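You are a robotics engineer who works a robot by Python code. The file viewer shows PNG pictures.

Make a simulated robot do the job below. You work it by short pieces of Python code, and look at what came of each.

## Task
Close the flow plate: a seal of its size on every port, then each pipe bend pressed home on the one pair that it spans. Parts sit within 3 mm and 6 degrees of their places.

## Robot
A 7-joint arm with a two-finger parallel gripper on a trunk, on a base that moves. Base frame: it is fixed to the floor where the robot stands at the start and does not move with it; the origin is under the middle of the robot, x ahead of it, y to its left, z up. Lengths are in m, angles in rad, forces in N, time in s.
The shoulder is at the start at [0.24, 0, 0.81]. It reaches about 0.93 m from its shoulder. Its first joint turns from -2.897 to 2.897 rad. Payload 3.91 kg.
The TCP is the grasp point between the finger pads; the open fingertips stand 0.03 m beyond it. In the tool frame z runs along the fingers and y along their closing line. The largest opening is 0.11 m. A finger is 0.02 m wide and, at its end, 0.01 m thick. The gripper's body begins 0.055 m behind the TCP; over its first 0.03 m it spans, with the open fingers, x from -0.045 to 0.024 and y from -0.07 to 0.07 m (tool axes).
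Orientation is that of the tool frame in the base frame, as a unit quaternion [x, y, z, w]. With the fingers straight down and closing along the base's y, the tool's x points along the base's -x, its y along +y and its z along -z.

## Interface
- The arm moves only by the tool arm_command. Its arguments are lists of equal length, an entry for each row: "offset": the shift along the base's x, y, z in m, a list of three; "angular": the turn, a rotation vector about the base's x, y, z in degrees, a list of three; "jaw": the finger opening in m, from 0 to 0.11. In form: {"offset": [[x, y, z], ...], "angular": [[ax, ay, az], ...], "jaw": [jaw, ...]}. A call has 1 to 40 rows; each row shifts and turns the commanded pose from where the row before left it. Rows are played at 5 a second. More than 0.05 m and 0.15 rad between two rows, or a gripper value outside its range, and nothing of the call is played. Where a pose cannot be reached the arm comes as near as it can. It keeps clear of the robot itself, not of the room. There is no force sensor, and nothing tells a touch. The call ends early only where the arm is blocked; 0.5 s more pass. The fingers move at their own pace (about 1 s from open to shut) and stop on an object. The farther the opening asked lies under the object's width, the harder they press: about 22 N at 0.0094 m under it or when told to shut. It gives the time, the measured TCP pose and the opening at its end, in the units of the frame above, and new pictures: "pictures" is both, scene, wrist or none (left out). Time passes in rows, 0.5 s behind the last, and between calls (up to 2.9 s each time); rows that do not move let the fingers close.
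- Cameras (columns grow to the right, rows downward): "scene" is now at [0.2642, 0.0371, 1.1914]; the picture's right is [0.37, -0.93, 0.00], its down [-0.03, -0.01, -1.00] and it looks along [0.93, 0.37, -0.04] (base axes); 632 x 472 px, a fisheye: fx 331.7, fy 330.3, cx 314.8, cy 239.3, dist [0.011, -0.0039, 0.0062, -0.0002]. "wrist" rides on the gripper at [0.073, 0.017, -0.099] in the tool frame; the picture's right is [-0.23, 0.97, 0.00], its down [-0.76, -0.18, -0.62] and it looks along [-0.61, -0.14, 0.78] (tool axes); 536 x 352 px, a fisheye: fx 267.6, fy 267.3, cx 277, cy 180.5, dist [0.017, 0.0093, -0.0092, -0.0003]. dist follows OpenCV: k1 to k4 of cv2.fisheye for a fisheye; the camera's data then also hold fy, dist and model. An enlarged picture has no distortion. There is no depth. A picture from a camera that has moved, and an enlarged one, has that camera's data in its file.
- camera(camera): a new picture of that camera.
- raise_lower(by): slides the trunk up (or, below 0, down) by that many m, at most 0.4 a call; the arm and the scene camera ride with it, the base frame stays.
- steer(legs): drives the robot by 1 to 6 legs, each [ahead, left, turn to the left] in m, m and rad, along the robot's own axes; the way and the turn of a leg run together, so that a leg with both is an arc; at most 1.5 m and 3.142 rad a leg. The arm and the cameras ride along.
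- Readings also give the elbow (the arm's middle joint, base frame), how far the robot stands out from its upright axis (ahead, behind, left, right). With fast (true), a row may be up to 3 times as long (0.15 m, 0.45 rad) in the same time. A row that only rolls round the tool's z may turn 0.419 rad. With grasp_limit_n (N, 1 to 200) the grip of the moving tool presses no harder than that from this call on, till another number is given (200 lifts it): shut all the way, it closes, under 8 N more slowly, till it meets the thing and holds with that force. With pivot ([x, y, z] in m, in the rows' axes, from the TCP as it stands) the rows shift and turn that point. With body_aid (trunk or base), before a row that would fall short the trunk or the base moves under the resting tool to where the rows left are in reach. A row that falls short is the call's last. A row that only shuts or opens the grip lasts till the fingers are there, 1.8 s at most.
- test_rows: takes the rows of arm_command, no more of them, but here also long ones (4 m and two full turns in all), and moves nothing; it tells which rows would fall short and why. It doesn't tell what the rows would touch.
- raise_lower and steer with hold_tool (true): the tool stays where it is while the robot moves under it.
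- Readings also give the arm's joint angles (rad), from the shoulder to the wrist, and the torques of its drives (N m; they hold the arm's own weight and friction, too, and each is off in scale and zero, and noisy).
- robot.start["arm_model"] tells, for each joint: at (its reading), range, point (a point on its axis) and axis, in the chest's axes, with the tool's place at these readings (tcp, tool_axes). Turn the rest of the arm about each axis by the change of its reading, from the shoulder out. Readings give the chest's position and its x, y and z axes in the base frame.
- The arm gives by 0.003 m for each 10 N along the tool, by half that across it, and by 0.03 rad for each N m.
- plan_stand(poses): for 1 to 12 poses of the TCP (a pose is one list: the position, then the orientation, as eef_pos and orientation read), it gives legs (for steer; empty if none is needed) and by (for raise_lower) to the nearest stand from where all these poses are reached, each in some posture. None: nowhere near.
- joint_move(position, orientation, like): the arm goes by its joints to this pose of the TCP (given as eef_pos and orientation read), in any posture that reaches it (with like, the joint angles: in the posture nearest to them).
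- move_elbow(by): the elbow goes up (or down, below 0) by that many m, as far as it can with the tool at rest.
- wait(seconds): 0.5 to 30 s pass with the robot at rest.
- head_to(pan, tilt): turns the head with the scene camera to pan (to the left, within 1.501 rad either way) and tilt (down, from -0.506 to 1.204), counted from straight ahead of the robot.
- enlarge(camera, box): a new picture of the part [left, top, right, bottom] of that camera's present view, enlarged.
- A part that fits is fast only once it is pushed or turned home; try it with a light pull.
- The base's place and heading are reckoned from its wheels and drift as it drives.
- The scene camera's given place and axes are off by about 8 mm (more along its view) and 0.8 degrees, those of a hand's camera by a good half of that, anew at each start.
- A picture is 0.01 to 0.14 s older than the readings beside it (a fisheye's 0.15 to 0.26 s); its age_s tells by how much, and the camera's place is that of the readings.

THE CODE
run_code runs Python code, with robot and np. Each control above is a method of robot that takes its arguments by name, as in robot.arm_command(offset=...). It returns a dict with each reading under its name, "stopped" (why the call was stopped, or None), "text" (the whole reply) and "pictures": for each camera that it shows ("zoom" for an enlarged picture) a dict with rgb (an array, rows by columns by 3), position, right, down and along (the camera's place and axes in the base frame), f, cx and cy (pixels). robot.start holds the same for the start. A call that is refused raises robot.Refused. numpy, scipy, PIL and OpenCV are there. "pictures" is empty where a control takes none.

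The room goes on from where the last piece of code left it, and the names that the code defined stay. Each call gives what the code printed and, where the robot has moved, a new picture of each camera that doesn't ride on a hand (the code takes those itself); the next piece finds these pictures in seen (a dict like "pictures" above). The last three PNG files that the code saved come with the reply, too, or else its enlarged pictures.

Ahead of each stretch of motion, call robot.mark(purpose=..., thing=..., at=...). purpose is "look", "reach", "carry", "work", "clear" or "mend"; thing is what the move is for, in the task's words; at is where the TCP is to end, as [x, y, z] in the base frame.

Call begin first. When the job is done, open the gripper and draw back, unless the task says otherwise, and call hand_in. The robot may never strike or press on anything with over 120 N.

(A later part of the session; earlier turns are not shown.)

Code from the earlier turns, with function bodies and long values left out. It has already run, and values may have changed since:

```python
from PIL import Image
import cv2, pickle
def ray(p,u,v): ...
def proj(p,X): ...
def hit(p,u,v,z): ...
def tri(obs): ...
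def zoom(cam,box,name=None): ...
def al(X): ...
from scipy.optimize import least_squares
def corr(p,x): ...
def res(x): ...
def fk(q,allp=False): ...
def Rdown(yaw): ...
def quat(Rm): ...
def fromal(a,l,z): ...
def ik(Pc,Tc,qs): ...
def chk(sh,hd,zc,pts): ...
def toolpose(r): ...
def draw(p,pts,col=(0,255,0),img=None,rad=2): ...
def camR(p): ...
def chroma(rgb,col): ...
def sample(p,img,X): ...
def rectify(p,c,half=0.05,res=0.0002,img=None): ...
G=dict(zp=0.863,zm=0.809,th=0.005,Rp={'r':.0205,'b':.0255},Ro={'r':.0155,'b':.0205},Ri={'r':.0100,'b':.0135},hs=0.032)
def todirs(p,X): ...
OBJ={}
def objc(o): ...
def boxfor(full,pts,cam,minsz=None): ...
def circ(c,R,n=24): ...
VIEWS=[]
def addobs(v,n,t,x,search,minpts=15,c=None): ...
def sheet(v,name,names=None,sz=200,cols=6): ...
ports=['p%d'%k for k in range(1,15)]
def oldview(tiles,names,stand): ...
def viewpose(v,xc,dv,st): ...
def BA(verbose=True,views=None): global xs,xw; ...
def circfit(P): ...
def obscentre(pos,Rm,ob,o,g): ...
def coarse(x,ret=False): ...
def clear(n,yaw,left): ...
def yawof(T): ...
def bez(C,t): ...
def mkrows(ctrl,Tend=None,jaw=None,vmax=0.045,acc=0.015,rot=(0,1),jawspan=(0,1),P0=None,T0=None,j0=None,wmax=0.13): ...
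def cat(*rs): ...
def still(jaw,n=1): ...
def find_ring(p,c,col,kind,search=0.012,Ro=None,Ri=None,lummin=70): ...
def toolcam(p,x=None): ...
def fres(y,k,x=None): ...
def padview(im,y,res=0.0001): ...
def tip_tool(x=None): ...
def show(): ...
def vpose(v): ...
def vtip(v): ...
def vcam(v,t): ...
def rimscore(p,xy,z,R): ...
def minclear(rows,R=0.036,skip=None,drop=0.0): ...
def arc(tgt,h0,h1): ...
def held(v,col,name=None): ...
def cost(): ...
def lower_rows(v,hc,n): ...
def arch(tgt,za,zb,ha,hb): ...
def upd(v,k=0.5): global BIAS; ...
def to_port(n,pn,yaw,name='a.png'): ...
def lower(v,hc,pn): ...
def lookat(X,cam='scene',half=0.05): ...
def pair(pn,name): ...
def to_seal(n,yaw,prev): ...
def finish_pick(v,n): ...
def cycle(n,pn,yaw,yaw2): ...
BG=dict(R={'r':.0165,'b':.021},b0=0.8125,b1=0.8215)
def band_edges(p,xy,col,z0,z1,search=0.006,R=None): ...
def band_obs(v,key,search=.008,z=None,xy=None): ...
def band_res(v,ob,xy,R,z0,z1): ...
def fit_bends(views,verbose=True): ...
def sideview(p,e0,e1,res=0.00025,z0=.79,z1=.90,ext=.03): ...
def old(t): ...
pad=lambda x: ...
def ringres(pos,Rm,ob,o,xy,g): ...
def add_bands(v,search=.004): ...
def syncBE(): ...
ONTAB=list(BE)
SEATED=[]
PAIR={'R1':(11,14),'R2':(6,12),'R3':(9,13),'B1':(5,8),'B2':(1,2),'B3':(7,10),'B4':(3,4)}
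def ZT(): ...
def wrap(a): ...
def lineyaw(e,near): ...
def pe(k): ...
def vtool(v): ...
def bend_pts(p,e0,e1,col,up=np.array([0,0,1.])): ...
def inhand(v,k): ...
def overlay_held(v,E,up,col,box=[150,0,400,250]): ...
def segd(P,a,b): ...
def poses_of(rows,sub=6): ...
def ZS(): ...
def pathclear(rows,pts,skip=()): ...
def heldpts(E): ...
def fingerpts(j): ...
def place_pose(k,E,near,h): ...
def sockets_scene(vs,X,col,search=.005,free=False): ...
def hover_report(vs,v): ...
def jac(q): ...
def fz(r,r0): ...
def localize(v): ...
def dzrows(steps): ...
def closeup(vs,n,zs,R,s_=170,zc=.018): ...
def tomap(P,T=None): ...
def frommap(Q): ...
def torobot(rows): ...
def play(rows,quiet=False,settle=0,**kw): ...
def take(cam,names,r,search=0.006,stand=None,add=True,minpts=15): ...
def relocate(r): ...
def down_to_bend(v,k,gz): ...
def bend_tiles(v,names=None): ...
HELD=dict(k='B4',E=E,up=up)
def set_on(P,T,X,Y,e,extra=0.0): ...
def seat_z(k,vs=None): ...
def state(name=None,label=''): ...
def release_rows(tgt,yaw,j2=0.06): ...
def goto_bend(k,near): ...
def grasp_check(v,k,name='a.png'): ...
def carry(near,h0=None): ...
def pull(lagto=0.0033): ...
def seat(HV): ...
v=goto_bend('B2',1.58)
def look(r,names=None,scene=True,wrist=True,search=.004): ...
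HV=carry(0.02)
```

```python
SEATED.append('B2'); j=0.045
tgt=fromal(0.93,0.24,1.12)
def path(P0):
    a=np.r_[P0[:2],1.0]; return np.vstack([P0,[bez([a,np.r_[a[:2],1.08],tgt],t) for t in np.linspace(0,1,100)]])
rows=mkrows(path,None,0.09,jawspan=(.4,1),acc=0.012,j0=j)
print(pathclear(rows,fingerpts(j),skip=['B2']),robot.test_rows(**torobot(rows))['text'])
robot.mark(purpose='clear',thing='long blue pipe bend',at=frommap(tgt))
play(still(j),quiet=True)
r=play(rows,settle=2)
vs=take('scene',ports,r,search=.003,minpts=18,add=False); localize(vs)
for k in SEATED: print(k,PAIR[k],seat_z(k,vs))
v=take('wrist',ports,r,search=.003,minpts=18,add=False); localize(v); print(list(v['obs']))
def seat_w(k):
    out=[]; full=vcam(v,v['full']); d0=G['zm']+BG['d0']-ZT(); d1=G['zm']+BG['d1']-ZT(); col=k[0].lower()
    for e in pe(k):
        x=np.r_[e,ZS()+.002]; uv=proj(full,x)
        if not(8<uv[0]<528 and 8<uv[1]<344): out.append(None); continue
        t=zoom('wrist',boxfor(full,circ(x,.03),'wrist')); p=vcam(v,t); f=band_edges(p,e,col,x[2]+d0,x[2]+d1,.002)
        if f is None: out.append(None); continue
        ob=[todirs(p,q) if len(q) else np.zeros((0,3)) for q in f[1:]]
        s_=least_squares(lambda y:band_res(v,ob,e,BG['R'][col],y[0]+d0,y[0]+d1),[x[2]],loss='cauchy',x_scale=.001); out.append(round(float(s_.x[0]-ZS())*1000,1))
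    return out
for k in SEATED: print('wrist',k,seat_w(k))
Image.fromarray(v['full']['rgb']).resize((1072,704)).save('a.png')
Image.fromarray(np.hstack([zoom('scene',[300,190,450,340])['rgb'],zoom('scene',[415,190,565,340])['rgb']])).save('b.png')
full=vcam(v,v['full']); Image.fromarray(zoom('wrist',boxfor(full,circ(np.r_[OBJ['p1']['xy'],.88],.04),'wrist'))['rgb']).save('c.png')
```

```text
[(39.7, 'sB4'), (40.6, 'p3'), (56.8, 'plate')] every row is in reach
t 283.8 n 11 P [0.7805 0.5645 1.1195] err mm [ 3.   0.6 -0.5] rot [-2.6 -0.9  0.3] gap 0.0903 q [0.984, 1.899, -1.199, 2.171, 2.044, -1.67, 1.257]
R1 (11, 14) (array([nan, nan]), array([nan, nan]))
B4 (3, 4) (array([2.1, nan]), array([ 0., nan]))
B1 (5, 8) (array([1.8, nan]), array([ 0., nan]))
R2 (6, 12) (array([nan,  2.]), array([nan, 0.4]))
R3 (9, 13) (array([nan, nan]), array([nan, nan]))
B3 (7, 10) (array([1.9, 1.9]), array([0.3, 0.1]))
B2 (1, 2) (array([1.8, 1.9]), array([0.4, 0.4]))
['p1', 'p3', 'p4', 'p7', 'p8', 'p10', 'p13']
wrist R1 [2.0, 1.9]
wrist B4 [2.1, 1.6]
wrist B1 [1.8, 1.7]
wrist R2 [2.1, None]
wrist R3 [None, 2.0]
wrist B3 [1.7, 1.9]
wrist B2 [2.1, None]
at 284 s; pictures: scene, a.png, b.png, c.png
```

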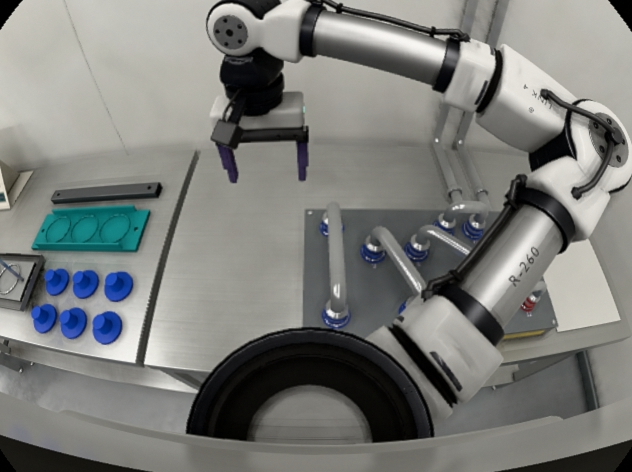

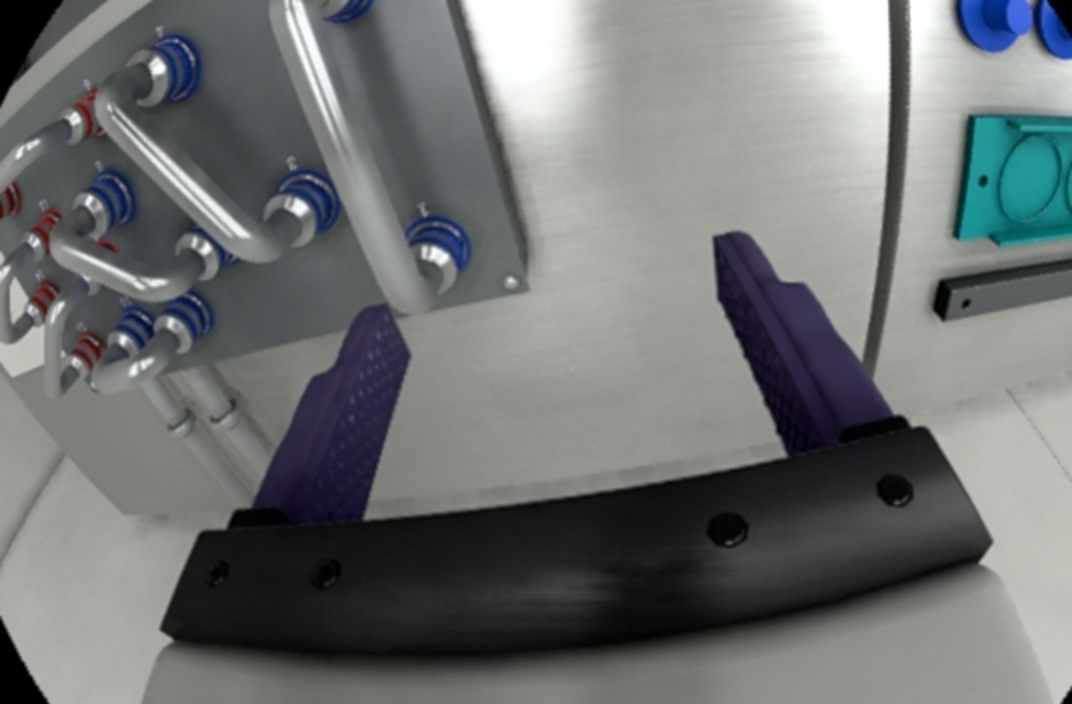

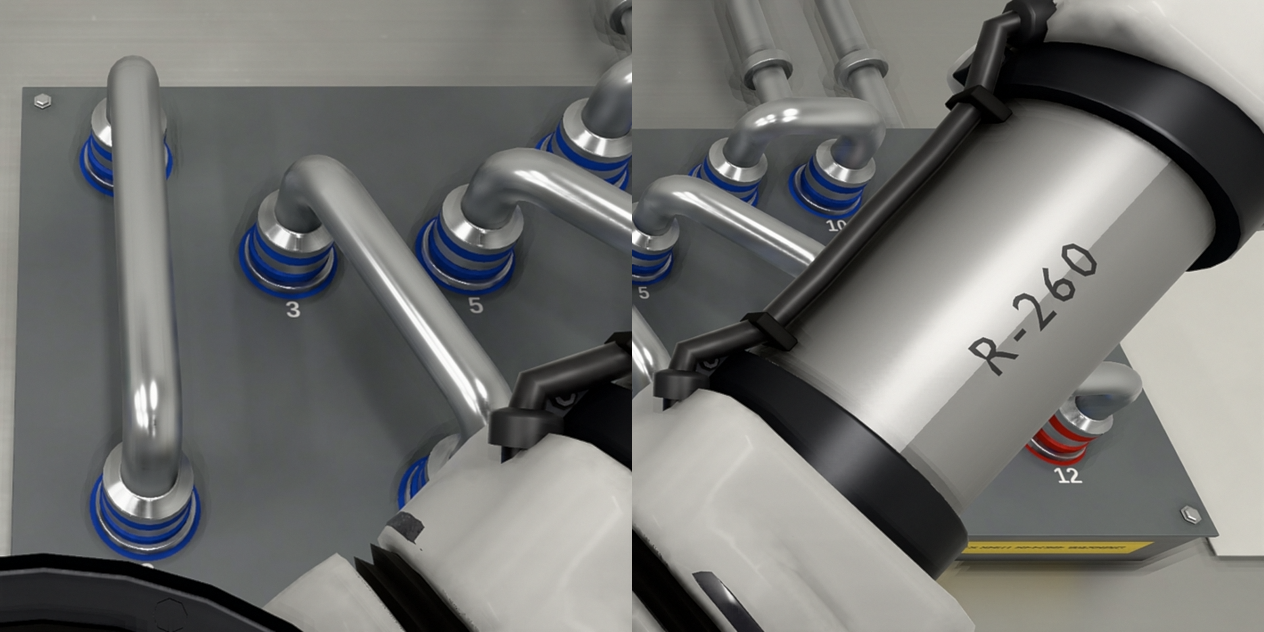

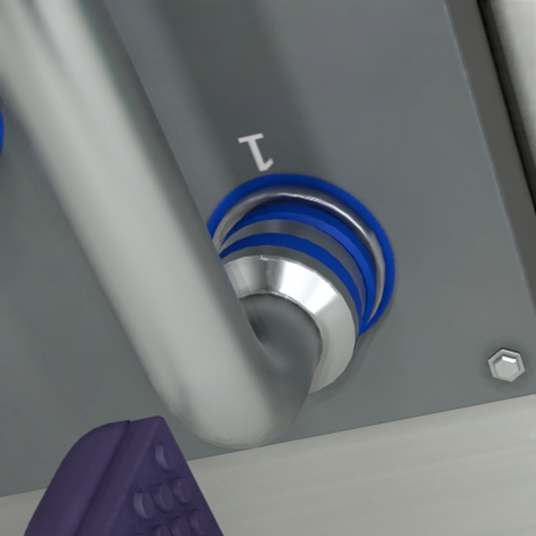

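```python
ims=[]
for n in ('p13','p14','p11','p10','p8','p4'):
    x=np.r_[OBJ[n]['xy'],.878]; t=zoom('wrist',boxfor(full,circ(x,.03),'wrist',minsz=50)); ims.append(cv2.resize(t['rgb'][::-1,::-1].copy(),(420,420)))
Image.fromarray(np.vstack([np.hstack(ims[:3]),np.hstack(ims[3:])])).save('a.png')
```

```text
at 284 s; pictures: a.png
```

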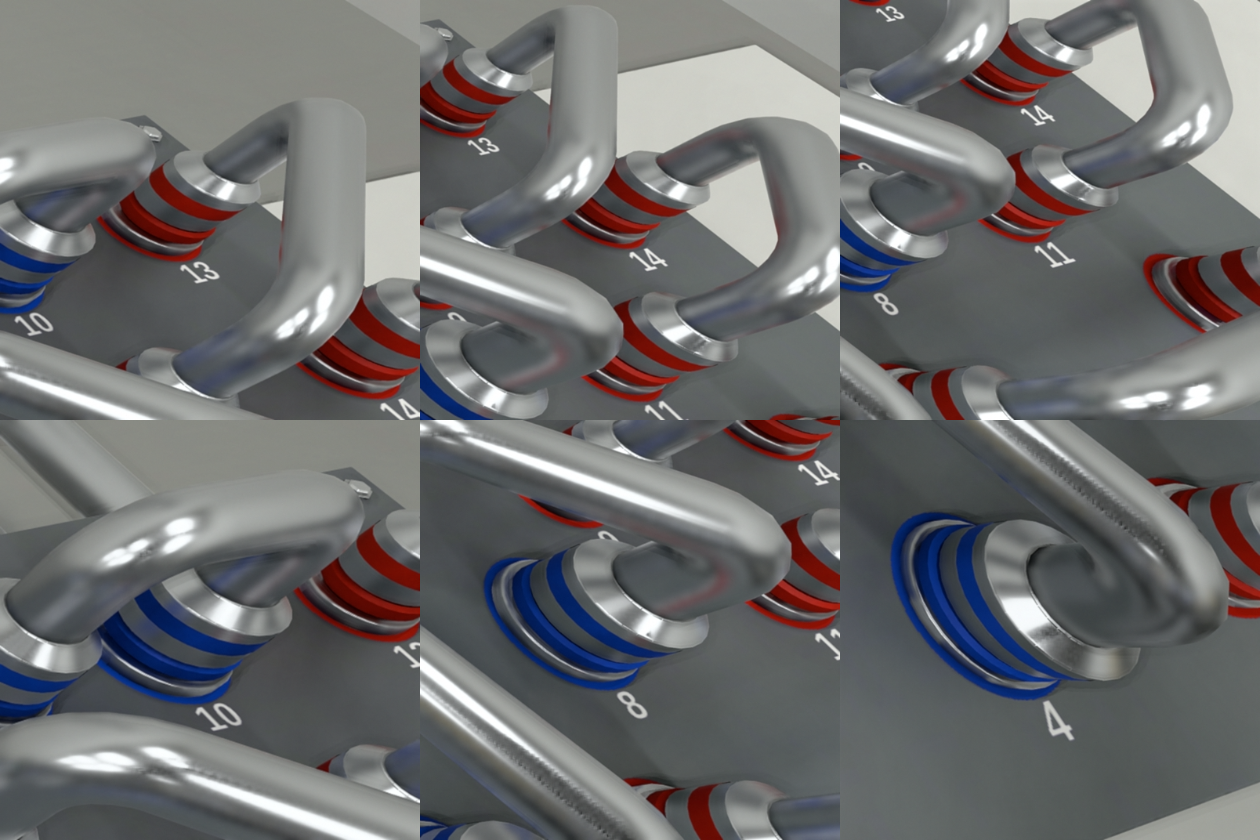

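Request:
hand_in()

```text
Handed in.
```

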